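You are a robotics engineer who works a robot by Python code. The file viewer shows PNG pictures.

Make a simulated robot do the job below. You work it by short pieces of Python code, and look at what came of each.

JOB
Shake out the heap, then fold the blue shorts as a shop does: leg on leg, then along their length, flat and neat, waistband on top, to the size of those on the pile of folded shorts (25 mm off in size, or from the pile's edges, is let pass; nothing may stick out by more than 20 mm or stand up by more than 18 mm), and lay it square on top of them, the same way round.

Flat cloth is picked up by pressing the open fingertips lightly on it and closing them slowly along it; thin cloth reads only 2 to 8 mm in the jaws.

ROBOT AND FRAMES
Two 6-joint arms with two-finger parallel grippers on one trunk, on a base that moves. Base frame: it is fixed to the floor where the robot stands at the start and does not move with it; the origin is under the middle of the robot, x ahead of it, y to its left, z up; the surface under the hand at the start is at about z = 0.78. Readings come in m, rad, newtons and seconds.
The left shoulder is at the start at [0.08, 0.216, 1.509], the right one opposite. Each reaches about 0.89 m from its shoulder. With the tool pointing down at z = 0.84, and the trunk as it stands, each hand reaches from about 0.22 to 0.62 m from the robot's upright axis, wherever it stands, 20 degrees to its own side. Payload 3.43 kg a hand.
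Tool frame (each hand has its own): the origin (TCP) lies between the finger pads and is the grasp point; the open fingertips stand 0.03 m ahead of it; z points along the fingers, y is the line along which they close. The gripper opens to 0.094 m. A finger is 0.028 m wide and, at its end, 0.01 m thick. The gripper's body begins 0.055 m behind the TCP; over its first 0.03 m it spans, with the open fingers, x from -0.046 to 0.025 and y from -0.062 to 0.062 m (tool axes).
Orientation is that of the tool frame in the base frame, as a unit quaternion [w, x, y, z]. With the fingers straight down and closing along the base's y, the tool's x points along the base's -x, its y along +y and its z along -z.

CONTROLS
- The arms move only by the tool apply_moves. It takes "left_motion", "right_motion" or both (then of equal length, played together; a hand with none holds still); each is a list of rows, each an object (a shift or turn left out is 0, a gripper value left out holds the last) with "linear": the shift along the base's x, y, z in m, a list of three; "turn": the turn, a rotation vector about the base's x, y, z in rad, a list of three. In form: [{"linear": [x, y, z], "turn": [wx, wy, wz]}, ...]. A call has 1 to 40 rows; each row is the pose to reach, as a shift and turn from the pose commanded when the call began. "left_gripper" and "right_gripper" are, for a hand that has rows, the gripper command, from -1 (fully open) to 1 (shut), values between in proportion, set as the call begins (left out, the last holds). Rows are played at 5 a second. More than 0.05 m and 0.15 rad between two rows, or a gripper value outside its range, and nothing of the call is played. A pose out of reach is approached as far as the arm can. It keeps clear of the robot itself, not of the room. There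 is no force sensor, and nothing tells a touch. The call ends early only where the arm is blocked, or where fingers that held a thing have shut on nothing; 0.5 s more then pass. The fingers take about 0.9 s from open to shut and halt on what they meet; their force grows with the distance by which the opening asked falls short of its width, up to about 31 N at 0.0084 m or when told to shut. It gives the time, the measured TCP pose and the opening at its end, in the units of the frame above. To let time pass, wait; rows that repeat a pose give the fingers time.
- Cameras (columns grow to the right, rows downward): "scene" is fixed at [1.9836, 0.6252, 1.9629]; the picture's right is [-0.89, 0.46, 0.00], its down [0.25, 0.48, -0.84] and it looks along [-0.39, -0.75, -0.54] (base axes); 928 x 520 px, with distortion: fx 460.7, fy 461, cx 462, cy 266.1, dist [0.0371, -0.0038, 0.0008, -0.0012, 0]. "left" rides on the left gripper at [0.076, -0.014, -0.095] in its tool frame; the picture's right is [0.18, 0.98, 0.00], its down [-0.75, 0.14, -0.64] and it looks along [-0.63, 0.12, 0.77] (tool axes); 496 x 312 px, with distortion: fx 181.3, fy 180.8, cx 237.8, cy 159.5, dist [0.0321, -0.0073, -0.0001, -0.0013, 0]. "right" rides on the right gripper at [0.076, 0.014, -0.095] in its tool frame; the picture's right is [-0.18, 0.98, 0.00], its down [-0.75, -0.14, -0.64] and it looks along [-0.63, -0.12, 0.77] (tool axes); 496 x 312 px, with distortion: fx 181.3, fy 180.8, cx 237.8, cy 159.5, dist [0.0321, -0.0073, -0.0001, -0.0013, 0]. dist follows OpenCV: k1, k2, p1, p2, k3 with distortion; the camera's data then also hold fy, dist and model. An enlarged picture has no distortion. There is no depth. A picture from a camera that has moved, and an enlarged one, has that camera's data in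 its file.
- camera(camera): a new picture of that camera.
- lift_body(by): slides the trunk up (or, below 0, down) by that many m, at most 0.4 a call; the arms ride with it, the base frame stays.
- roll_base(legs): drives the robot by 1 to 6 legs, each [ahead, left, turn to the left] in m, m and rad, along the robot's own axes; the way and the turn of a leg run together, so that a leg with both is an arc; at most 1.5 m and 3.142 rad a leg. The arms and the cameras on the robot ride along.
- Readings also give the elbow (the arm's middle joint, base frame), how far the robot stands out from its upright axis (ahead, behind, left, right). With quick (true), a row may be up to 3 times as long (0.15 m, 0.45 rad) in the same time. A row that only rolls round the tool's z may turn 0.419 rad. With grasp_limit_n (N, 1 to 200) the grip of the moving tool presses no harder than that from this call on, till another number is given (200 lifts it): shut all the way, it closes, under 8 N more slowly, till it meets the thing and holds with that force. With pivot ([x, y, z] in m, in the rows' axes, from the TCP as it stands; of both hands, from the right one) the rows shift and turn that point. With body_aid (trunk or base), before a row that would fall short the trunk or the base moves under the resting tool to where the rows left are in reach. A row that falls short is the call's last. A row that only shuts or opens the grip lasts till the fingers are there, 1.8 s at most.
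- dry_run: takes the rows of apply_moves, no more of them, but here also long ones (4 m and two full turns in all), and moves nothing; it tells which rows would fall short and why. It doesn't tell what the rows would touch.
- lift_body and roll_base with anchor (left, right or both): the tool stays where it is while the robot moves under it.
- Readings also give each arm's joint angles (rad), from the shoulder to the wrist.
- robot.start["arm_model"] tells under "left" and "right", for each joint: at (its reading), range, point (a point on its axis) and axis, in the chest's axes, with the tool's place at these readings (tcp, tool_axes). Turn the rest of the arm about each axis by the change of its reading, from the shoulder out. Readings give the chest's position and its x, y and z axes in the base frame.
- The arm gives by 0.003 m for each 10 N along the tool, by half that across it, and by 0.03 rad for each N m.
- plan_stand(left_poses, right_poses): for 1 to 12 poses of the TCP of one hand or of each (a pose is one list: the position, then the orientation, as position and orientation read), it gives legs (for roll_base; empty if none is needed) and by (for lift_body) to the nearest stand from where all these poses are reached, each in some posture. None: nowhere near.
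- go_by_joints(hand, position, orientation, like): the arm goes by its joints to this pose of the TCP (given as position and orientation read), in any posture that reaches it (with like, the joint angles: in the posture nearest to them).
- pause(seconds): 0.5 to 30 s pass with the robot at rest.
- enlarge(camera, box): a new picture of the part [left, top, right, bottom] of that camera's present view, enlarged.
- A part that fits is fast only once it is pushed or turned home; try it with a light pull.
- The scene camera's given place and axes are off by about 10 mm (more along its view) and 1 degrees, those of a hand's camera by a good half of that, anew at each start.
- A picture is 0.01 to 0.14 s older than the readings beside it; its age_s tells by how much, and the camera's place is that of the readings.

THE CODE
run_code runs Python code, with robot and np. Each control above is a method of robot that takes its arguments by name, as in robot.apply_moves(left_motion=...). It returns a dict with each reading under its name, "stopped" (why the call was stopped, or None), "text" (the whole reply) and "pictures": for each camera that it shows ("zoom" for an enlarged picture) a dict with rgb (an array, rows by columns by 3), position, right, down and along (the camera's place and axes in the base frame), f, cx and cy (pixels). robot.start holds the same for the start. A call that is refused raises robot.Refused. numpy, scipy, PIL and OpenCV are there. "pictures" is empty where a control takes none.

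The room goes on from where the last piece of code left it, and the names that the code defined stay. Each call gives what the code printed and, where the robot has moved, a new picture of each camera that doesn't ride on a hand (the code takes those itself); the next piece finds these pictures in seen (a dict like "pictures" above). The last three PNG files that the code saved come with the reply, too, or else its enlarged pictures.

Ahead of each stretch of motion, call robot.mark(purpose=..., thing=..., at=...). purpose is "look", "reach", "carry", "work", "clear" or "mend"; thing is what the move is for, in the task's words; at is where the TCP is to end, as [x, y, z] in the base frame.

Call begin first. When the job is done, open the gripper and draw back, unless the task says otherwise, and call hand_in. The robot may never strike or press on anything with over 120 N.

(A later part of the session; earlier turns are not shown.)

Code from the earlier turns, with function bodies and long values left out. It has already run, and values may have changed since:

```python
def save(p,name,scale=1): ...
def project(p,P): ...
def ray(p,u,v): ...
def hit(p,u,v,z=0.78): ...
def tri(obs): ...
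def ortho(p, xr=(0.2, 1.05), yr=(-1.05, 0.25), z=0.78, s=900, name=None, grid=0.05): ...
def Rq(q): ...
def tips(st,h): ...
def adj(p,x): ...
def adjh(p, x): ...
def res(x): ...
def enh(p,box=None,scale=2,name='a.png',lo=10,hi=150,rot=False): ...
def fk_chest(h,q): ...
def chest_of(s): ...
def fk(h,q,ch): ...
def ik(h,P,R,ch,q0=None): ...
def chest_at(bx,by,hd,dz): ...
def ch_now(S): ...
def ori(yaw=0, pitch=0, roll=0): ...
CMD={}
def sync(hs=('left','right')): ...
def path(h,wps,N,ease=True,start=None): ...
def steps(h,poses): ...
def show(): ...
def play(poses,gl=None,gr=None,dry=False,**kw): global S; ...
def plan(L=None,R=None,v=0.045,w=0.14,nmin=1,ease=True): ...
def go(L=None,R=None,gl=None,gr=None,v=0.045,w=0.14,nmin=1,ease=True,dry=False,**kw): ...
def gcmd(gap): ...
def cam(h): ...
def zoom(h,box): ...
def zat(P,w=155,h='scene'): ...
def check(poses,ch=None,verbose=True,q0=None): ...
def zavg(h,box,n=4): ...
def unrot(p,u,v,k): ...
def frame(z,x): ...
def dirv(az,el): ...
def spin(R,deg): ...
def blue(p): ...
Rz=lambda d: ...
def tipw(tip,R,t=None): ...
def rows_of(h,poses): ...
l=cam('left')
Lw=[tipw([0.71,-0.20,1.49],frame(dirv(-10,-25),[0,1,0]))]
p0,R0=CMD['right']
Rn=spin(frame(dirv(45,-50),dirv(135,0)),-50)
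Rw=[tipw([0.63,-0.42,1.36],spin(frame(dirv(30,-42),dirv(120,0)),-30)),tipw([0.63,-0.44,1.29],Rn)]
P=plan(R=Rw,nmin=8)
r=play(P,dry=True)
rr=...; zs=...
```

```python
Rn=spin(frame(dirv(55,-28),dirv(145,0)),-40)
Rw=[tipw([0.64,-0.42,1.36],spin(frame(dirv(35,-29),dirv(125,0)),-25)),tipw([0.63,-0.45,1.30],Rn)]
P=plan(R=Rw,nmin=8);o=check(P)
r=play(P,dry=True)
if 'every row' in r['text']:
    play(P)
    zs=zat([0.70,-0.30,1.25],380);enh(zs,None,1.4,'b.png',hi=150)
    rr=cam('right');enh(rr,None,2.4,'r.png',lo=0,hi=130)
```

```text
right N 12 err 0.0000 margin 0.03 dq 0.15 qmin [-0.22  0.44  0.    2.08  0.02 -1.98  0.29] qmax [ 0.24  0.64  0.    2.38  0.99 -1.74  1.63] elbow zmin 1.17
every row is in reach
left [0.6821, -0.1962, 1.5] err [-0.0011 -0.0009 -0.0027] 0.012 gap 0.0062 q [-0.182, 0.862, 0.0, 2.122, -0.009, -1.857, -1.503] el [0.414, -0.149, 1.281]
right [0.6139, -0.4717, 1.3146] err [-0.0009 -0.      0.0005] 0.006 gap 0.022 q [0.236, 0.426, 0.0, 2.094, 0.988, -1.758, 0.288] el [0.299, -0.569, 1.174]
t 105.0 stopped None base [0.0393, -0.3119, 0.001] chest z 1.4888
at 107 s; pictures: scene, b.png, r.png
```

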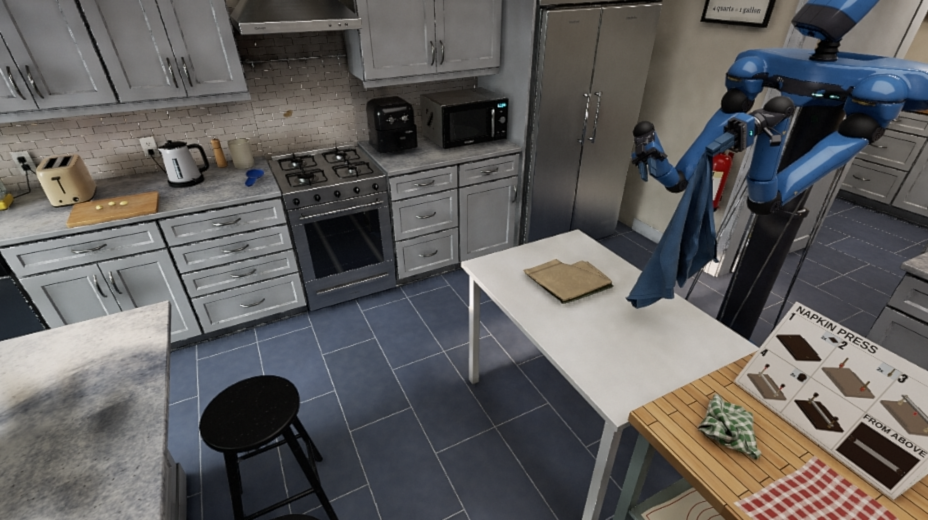

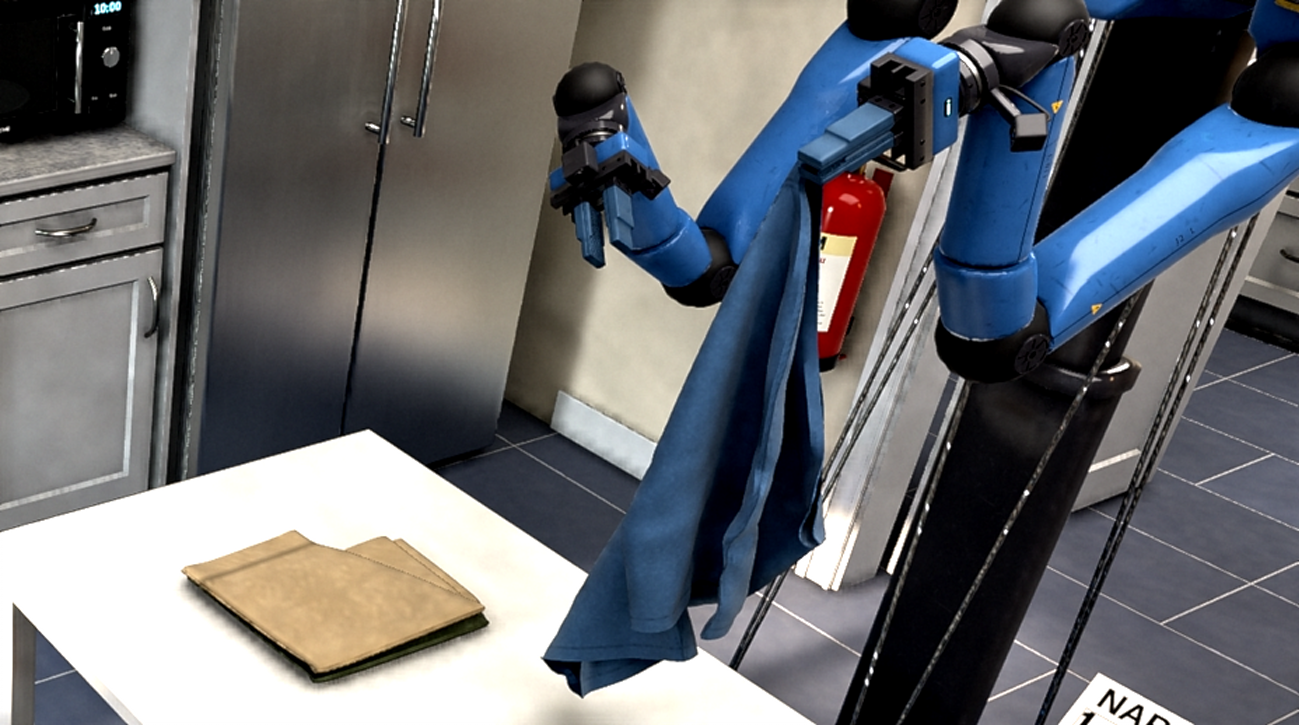

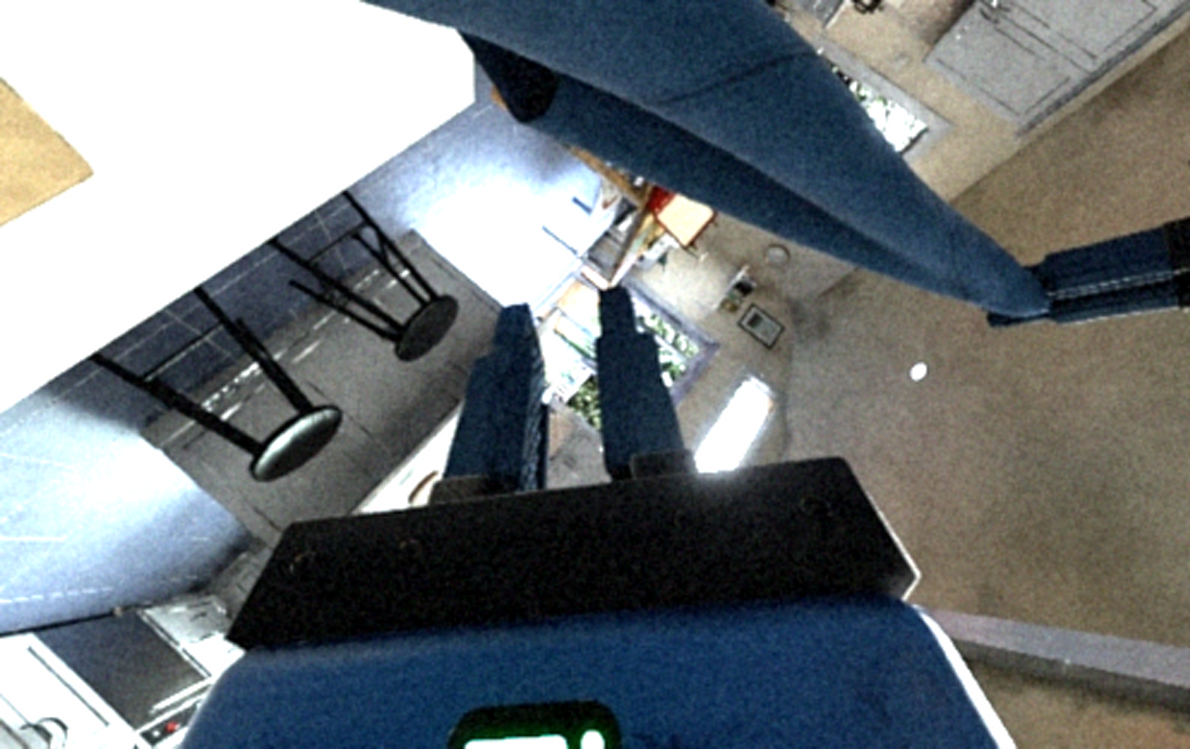

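```python
S=robot.pause(seconds=2.0)
zs=zoom('scene',[600,190,830,319]);enh(zs,None,1.4,'a.png',hi=110)
zs2=zat([0.70,-0.2,1.44],155);enh(zs2,None,1.4,'b.png',hi=120)
l=cam('left');enh(l,None,2.4,'l.png',hi=130)
```

```text
at 114 s; pictures: scene, a.png, b.png, l.png
```

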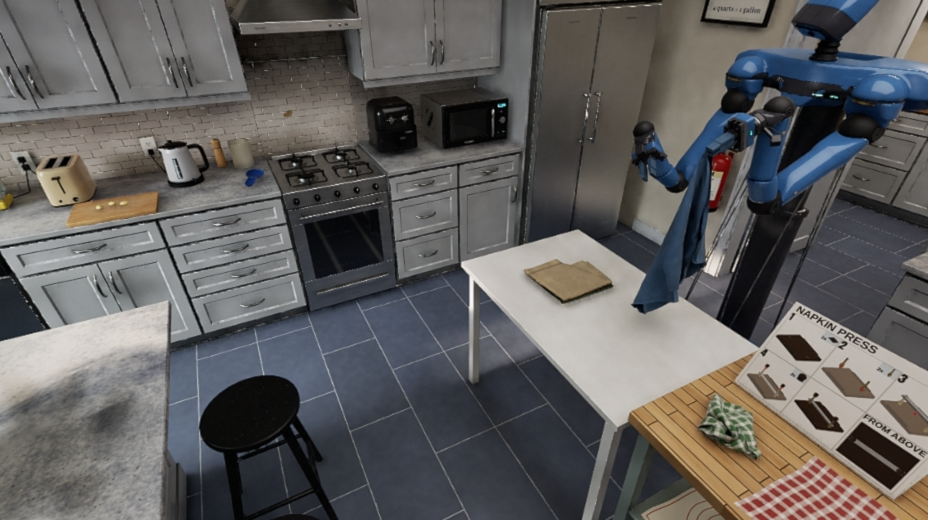

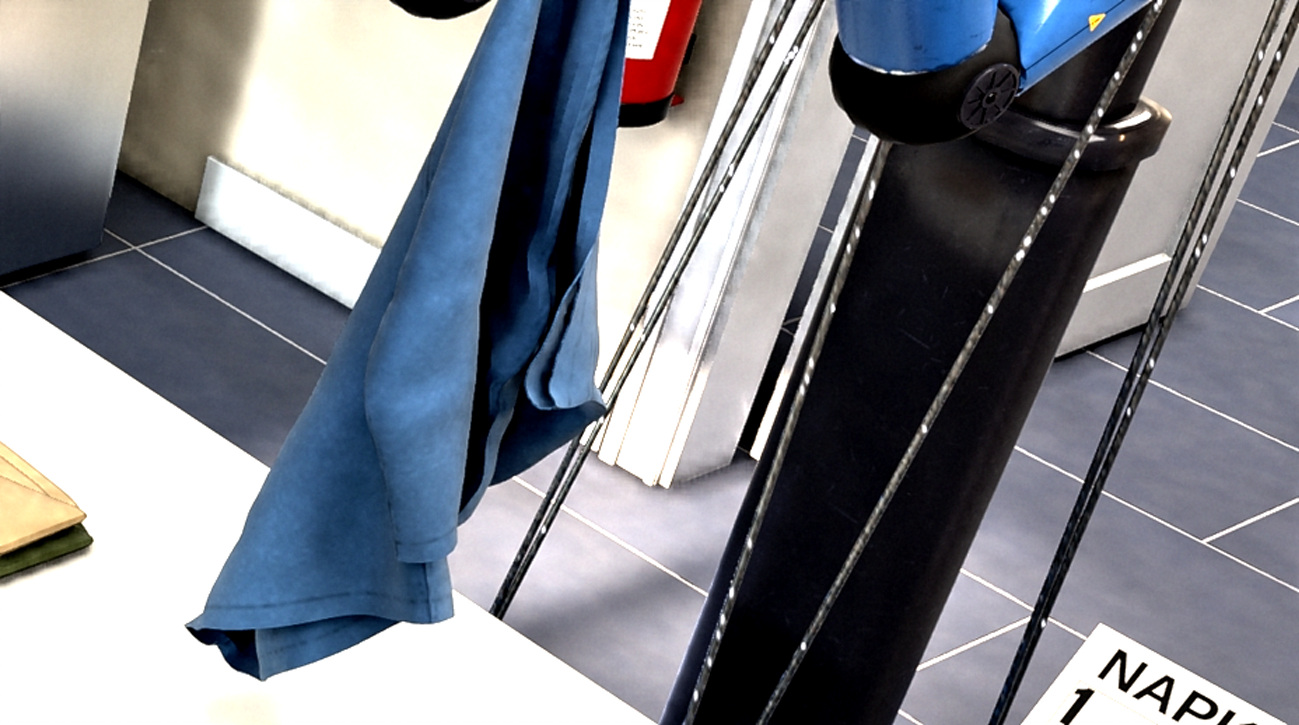

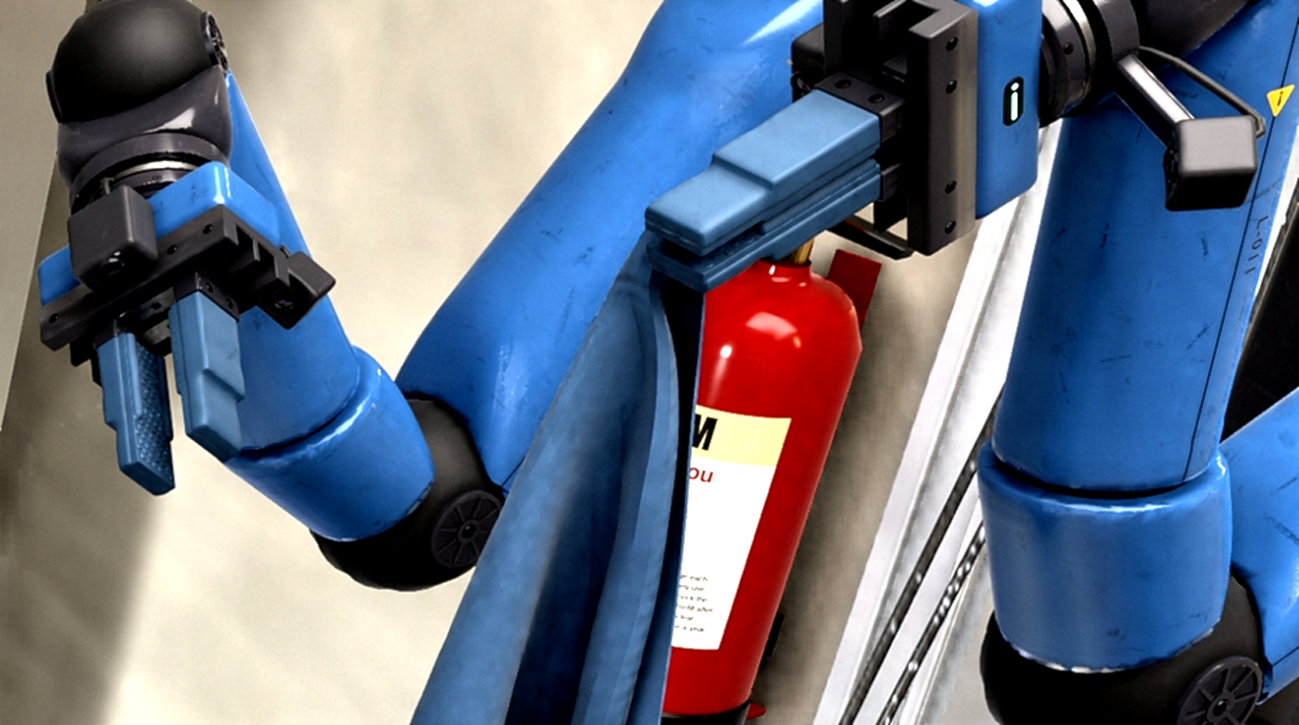

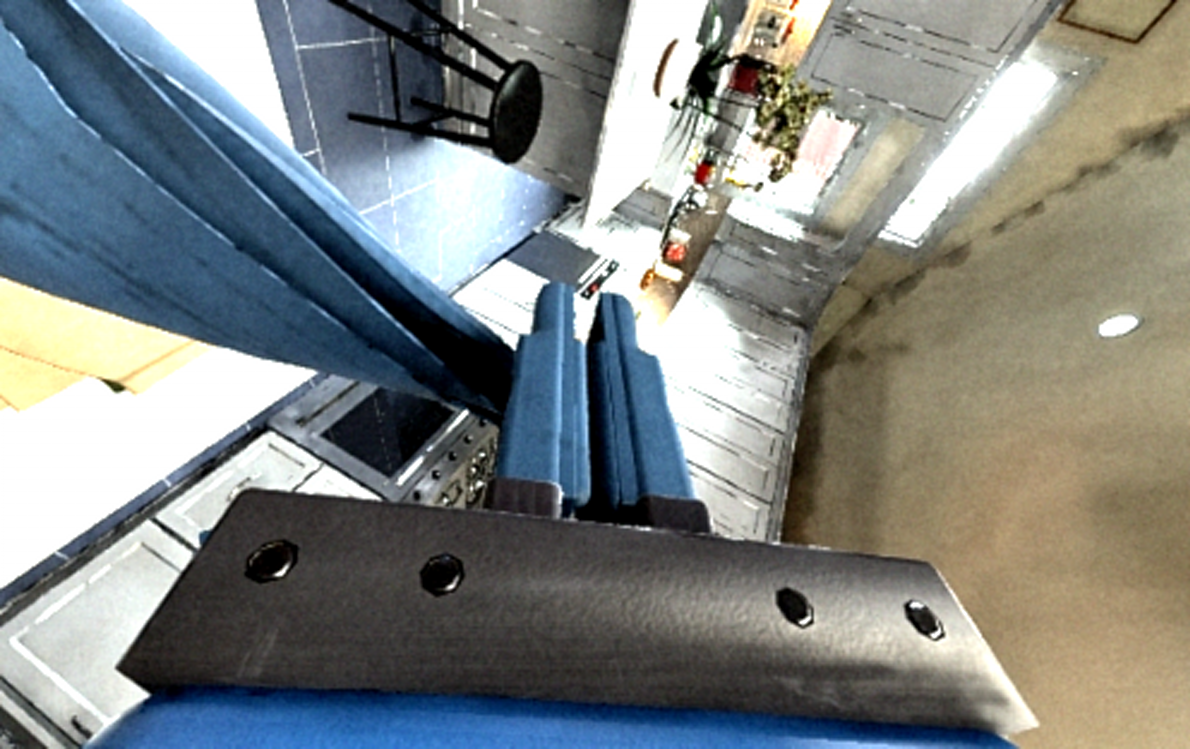

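```python
zs=zoom('scene',[610,235,765,322]);enh(zs,[80,0,680,518],2.2,'a.png',lo=0,hi=100)
zl=zavg('left',[0,0,230,180],2);enh(zl,None,2.4,'l.png',lo=0,hi=130)
```

```text
at 119 s; pictures: a.png, l.png
```

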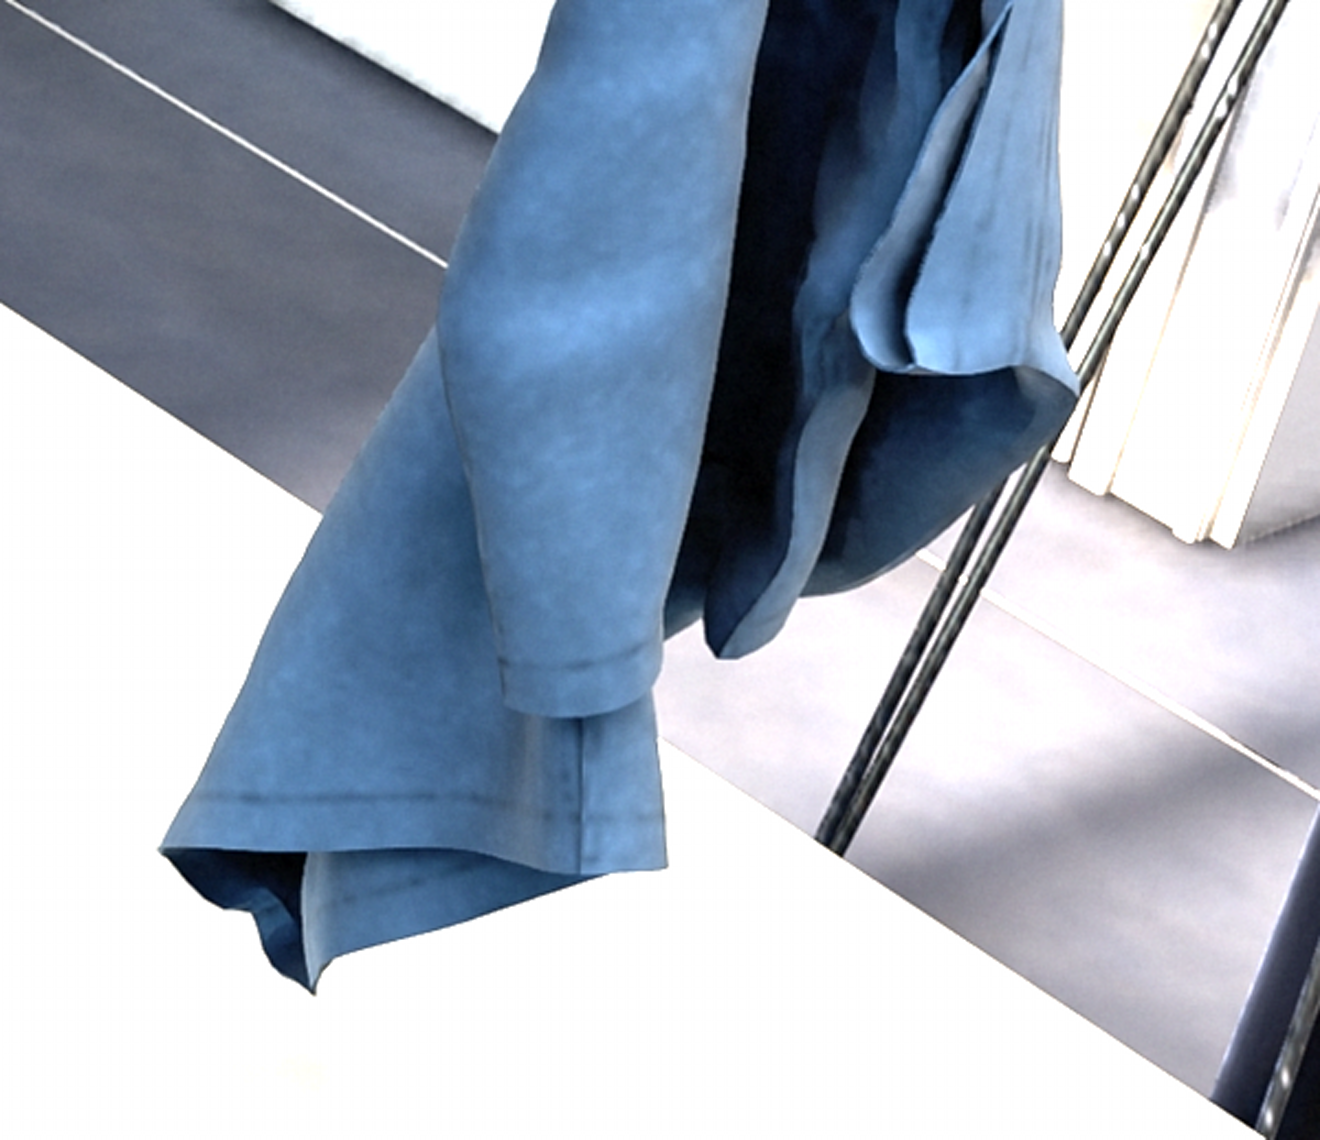

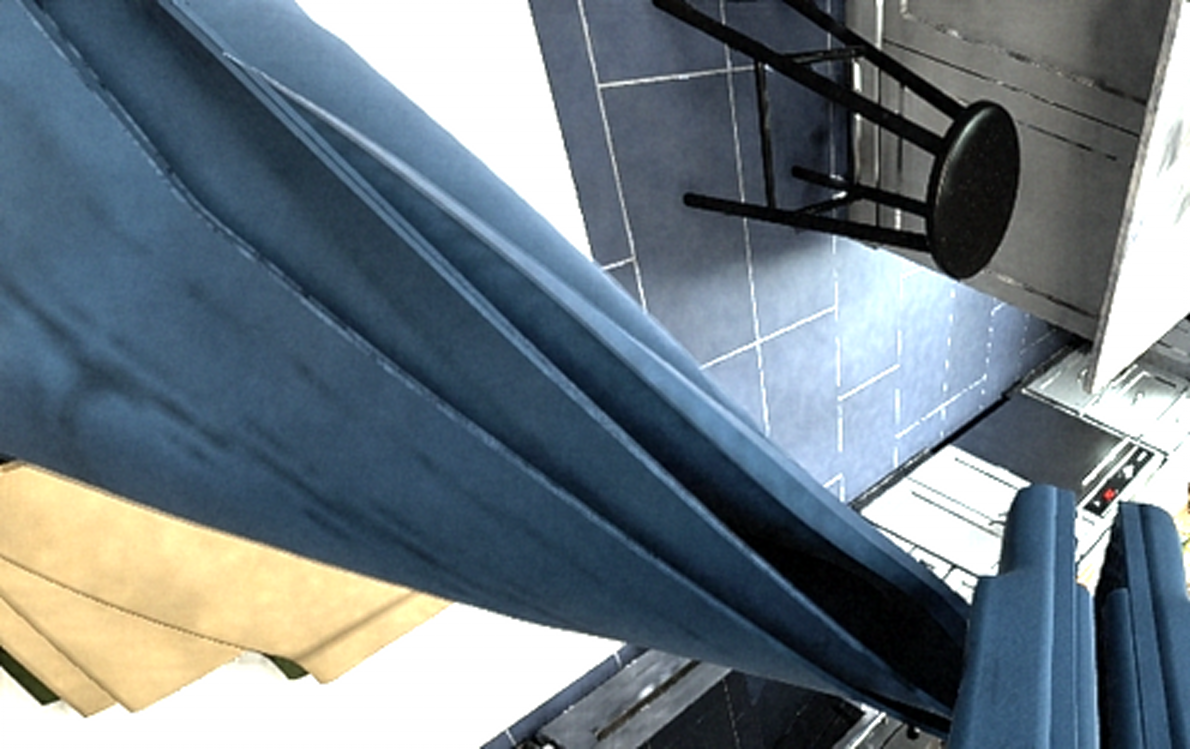

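```python
def LF(az,el): return frame(dirv(az,el),dirv(az+90,0))
Lw=[tipw([0.65,-0.29,1.50],LF(-60,-22),1),tipw([0.54,-0.43,1.50],LF(-112,-20),2)]
Rw=[([0.60,-0.60,1.25],frame(dirv(72,-15),dirv(162,20)),1),([0.62,-0.60,1.15],frame(dirv(85,-5),[0,0,1]),2)]
P=plan(L=Lw,R=Rw,nmin=18);o=check(P)
print(np.round(o['left'][1][-1],2),np.round(o['right'][1][-1],2))
r=play(P,dry=True)
if 'every row' in r['text']:
    robot.mark(purpose='mend',thing='blue shorts: present the loose waist corner to the right hand',at=[0.62,-0.60,1.15])
    play(P,gr=gcmd(0.055))
    S=robot.pause(seconds=2.5)
    zs=zat([0.58,-0.45,1.15],260);enh(zs,None,1.4,'b.png',hi=120)
    rr=cam('right');enh(rr,None,2.4,'r.png',hi=130)
```

```text
left N 22 err 0.0000 margin 0.07 dq 0.10 qmin [-0.25  0.87  0.    1.6   0.06 -1.94 -2.14] qmax [-0.02  1.01  0.    2.12  1.5  -1.82 -1.51] elbow zmin 1.28
right N 22 err 0.0000 margin 0.01 dq 0.10 qmin [ 0.27  0.44  0.    0.93  1.03 -2.    0.31] qmax [ 0.56  0.61  0.    2.06  1.47 -1.78  1.51] elbow zmin 1.17
[ 0.44 -0.18  1.33] [ 0.33 -0.65  1.21]
every row is in reach
left [0.5492, -0.4043, 1.5081] err [-0.0014 -0.0004 -0.0022] 0.013 gap 0.0062 q [-0.258, 1.004, 0.0, 1.611, 1.489, -1.944, -2.142] el [0.434, -0.178, 1.325]
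right [0.6196, -0.5997, 1.1506] err [-0.0004  0.0003  0.0006] 0.008 gap 0.0549 q [0.524, 0.613, 0.0, 0.937, 1.459, -2.005, 1.506] el [0.328, -0.646, 1.214]
t 127.8 stopped None base [0.0393, -0.3119, 0.003] chest z 1.4887
at 132 s; pictures: scene, b.png, r.png
```

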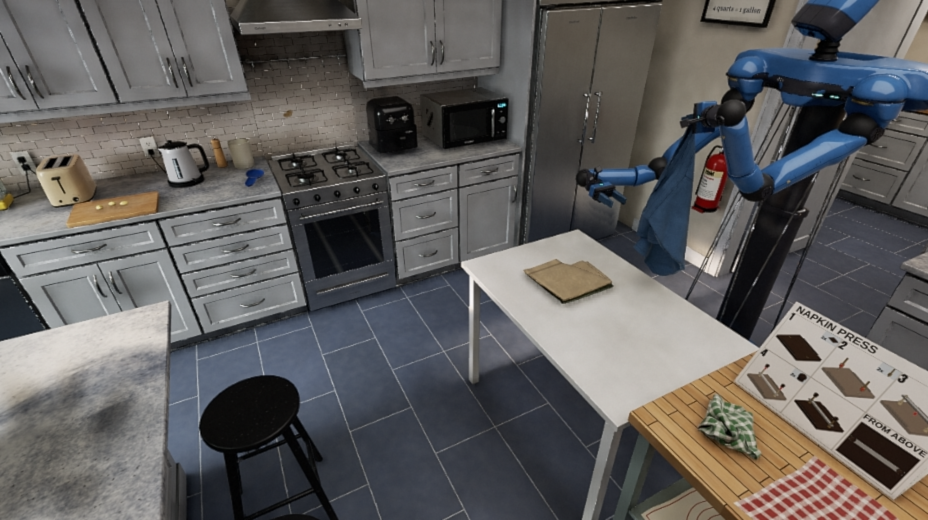

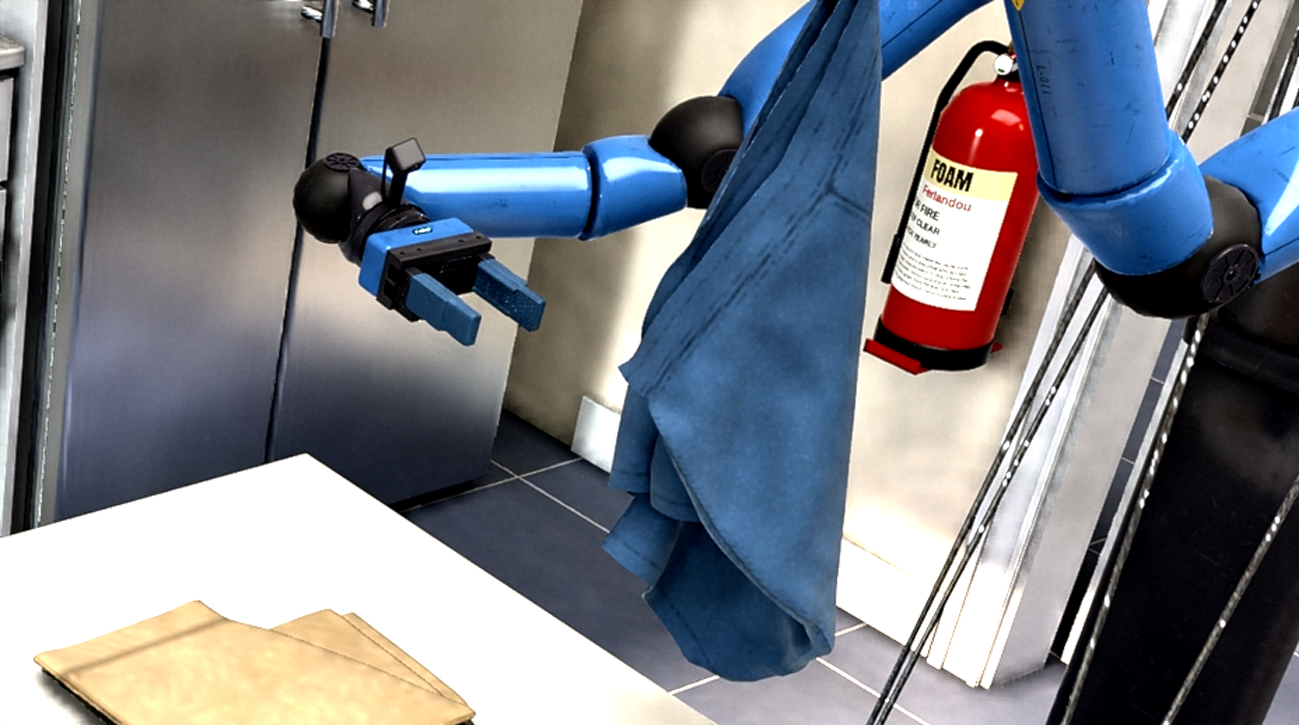

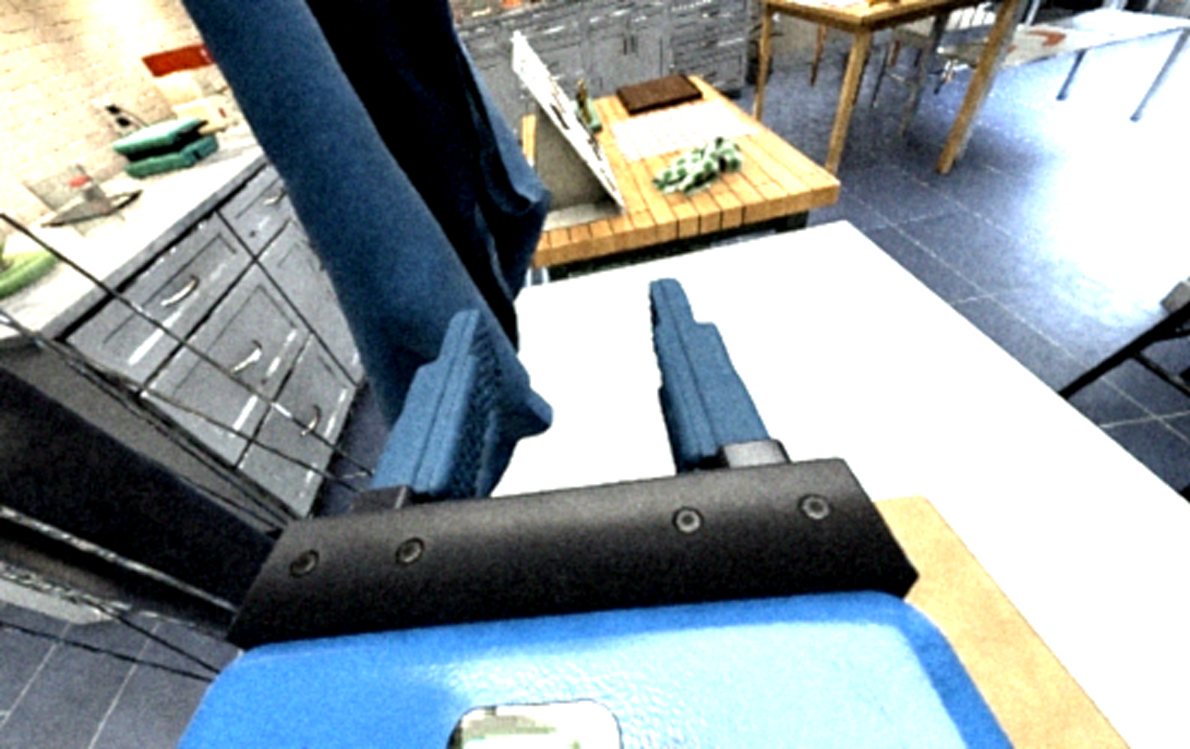

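```python
S=robot.pause(seconds=1.0)
zr=zavg('right',[150,30,270,130],3);enh(zr,None,2.4,'r.png',lo=0,hi=70)
zs=zat([0.6,-0.42,1.15],155);enh(zs,[250,50,650,450],3,'b.png',lo=0,hi=100)
```

```text
at 138 s; pictures: scene, r.png, b.png
```

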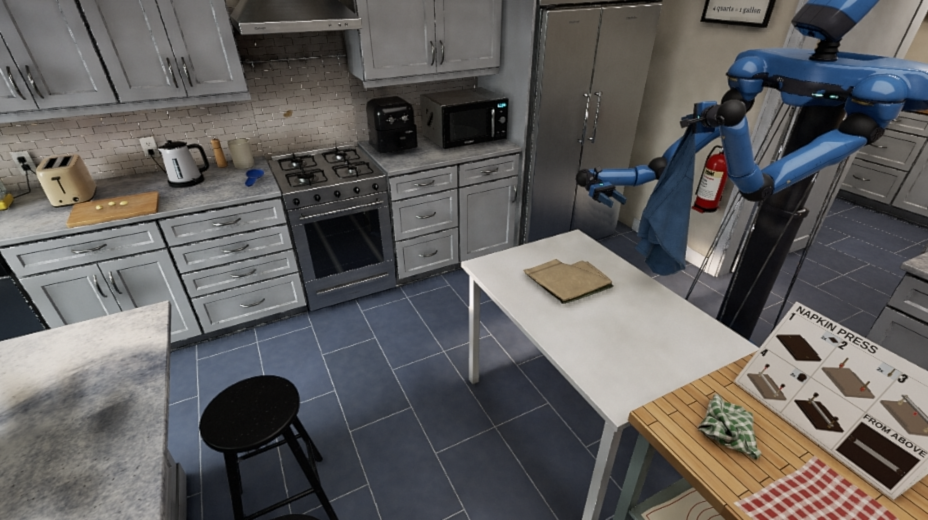

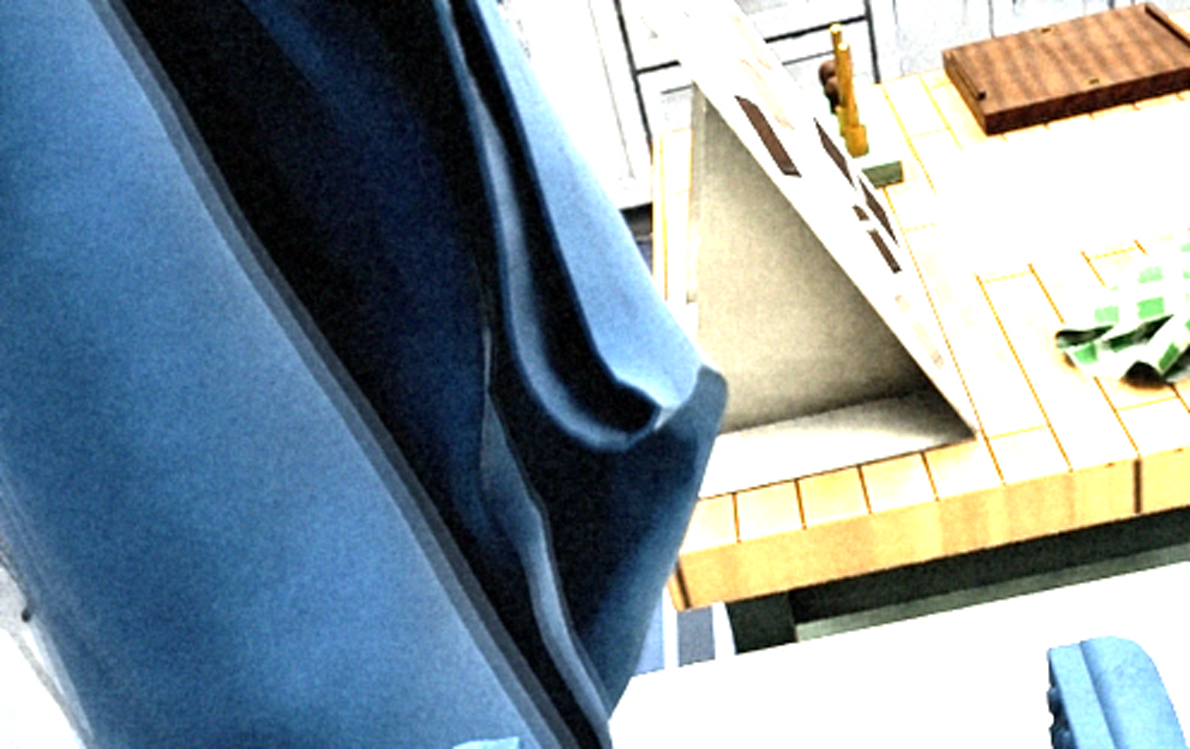

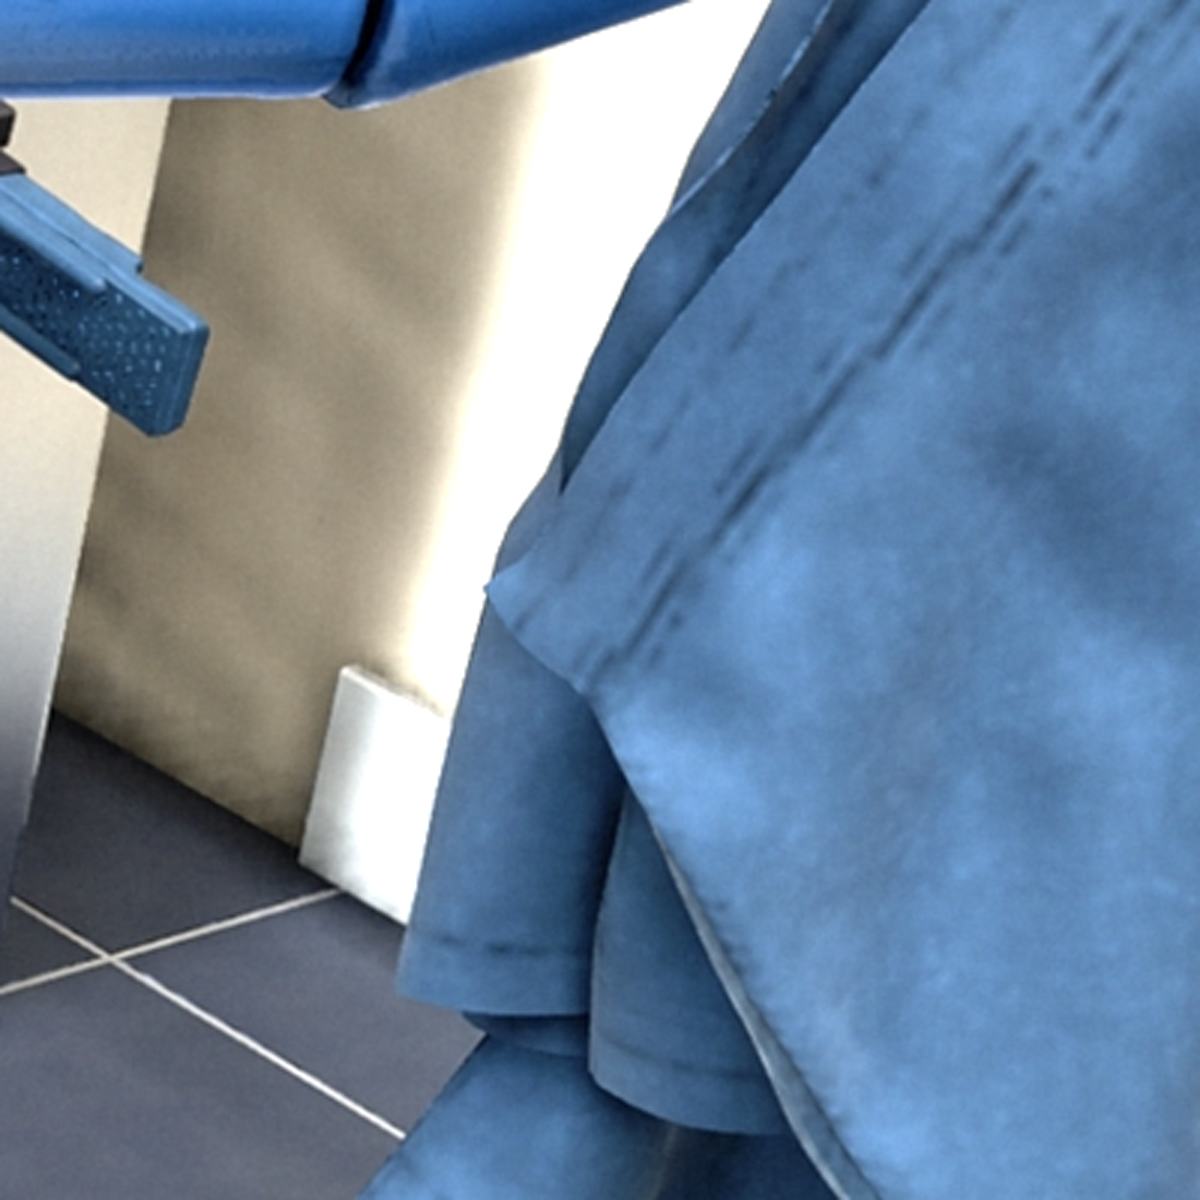

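```python
sp=lambda u,v:(250+u/3,50+v/3)
A,e=tri([(zs,*sp(487,590)),(zr,660/2.4,415/2.4)]);print(A,e)
A2,e=tri([(zs,*sp(585,692)),(zr,705/2.4,372/2.4)]);print(A2,e,(A2-A)/np.linalg.norm(A2-A))
n1=np.cross(ray(zs,*sp(560,500)),ray(zs,*sp(800,160)));n2=np.cross(ray(zr,610/2.4,370/2.4),ray(zr,490/2.4,80/2.4))
ei=np.cross(n1,n2);ei/=np.linalg.norm(ei);ei*=np.sign(ei[2]);print('e_in',ei)
RG=frame(dirv(90,-12),ei);print(RG)
T=A+RG@np.array([0.020,0,0.002])+np.array([-0.008,0,0])
P=plan(R=[(T-RG[:,2]*0.07,RG),(T,RG)],v=0.03);check(P)
r=play(P,dry=True)
```

```text
[ 0.60816264 -0.46008935  1.1446741 ] [np.float64(0.0010590803505634886), np.float64(0.00105908035056362)]
[ 0.61505581 -0.42469893  1.1370925 ] [np.float64(0.0018187212307029471), np.float64(0.0018187212307026624)] [ 0.18709065  0.96054847 -0.20577593]
e_in [-0.16000468  0.29630047  0.9415968 ]
[[-1.60717166e-01  9.87000503e-01  5.98942664e-17]
 [ 2.05208943e-01  3.34149778e-02  9.78147601e-01]
 [ 9.65432174e-01  1.57205110e-01 -2.07911691e-01]]
right N 7 err 0.0000 margin 0.00 dq 0.13 qmin [ 0.26  0.4   0.    1.05  1.42 -2.01  1.54] qmax [ 0.5   0.57  0.    1.4   1.48 -1.87  1.6 ] elbow zmin 1.17
every row is in reach
at 138 s; pictures: scene
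```

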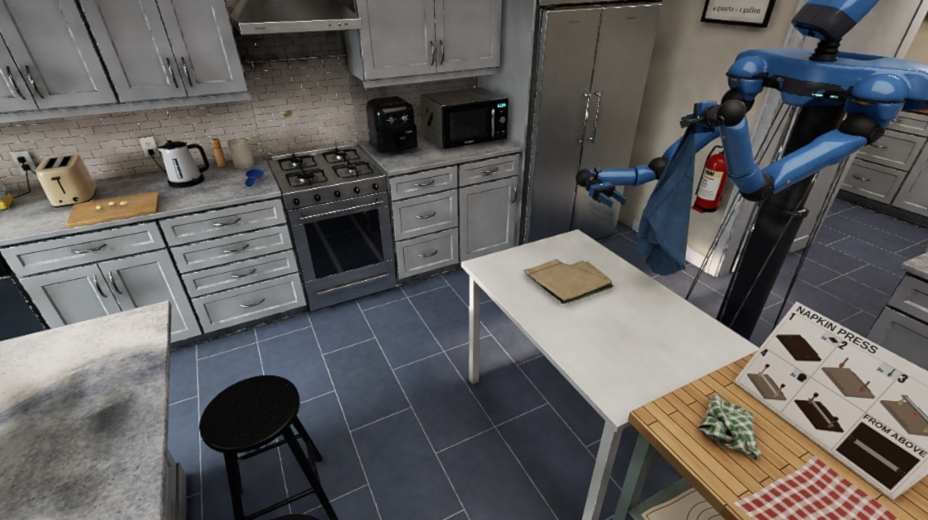

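```python
robot.mark(purpose='reach',thing='blue shorts, waist corner',at=[float(a) for a in T])
go(R=[(T-RG[:,2]*0.055,RG)],v=0.03)
zr2=zavg('right',[160,30,320,150],3);enh(zr2,None,2.4,'r.png',lo=0,hi=60)
zs=zat([0.6,-0.42,1.15],155);enh(zs,[250,50,650,450],3,'b.png',lo=0,hi=100)
```

```text
left [0.5494, -0.4043, 1.5081] err [-0.0012 -0.0004 -0.0022] 0.013 gap 0.0062 q [-0.257, 1.002, 0.0, 1.613, 1.489, -1.944, -2.14] el [0.434, -0.178, 1.325]
right [0.5969, -0.5077, 1.1749] err [-0.      0.0001 -0.0001] 0.003 gap 0.0549 q [0.367, 0.454, 0.0, 1.356, 1.438, -1.97, 1.585] el [0.3, -0.595, 1.179]
t 139.0 stopped None base [0.0393, -0.3118, 0.001] chest z 1.4887
at 141 s; pictures: scene, r.png, b.png
```

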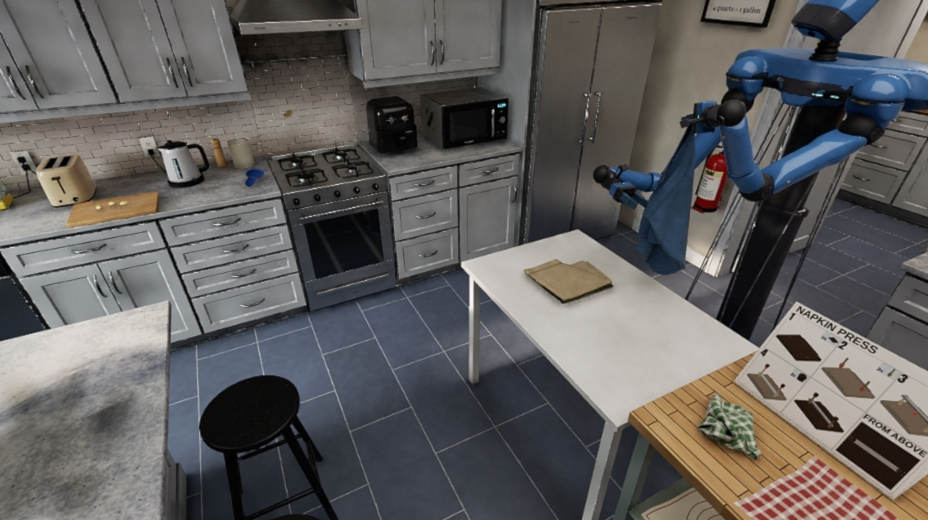

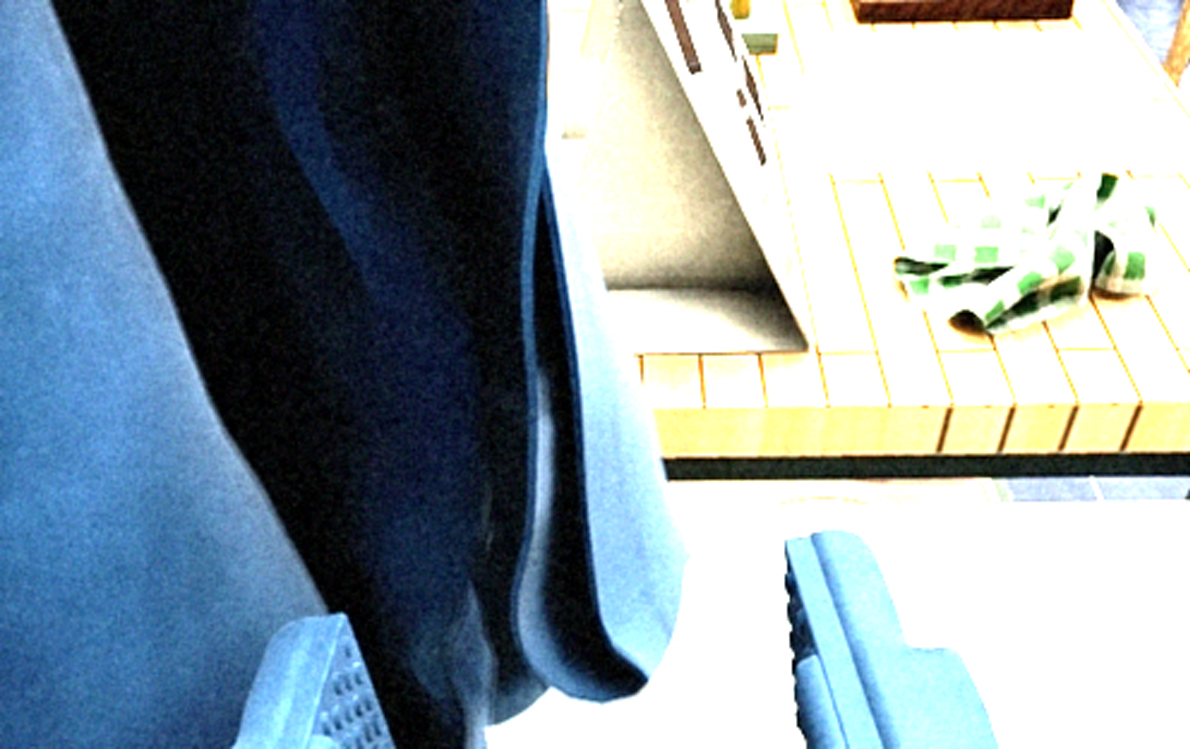

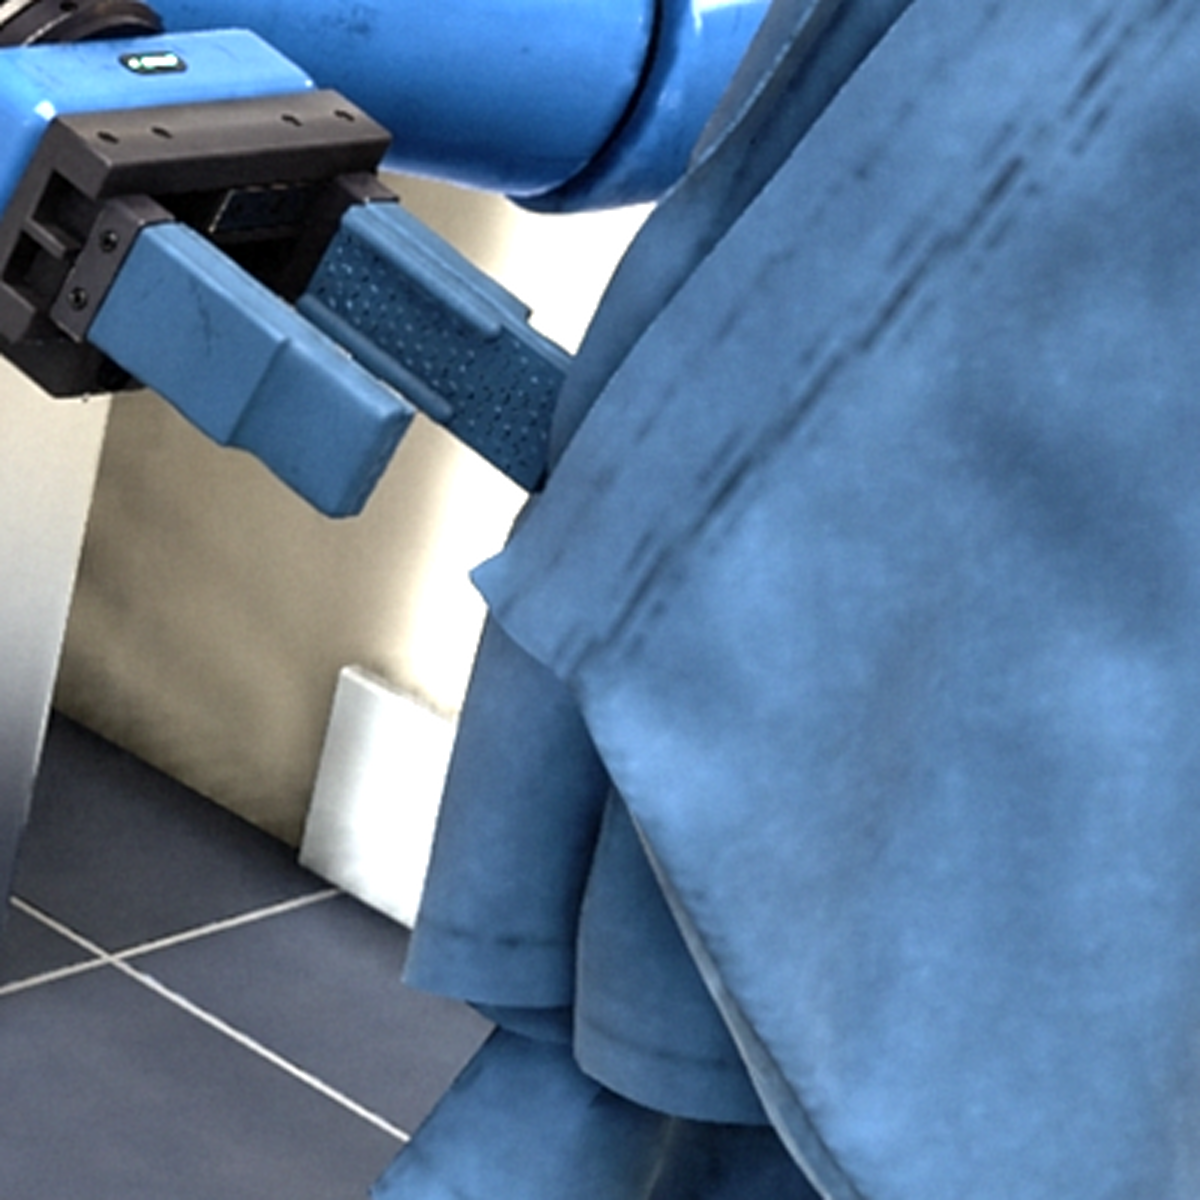

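```python
A,e=tri([(zs,*sp(470,575)),(zr2,645/2.4,682/2.4)]);print(A,e)
print('strip',tri([(zr,487/2.4,395/2.4),(zr2,470/2.4,585/2.4)]))
T=A+RG@np.array([0.019,0,0.002])+np.array([-0.007,0,0])
go(R=[(T,RG)],v=0.025)
zr2=zavg('right',[160,60,330,190],2);enh(zr2,None,2.4,'r.png',lo=0,hi=60)
zs=zat([0.6,-0.42,1.15],155);enh(zs,[250,50,650,450],3,'b.png',lo=0,hi=100)
```

```text
[ 0.60694154 -0.46509217  1.14677949] [np.float64(0.00036520211878059746), np.float64(0.00036520211878050737)]
strip (array([ 0.57898913, -0.44210212,  1.14675919]), [np.float64(0.00010228894502626385), np.float64(0.00010228894502640183)])
left [0.5494, -0.4041, 1.5081] err [-0.0012 -0.0002 -0.0022] 0.013 gap 0.0062 q [-0.257, 1.002, 0.0, 1.613, 1.489, -1.944, -2.14] el [0.434, -0.178, 1.325]
right [0.5964, -0.4594, 1.1651] err [-0.0005 -0.0002  0.0004] 0.003 gap 0.0549 q [0.274, 0.403, 0.0, 1.403, 1.421, -1.883, 1.595] el [0.291, -0.574, 1.17]
t 142.9 stopped None base [0.0393, -0.3118, 0.003] chest z 1.4887
at 145 s; pictures: scene, r.png, b.png
```

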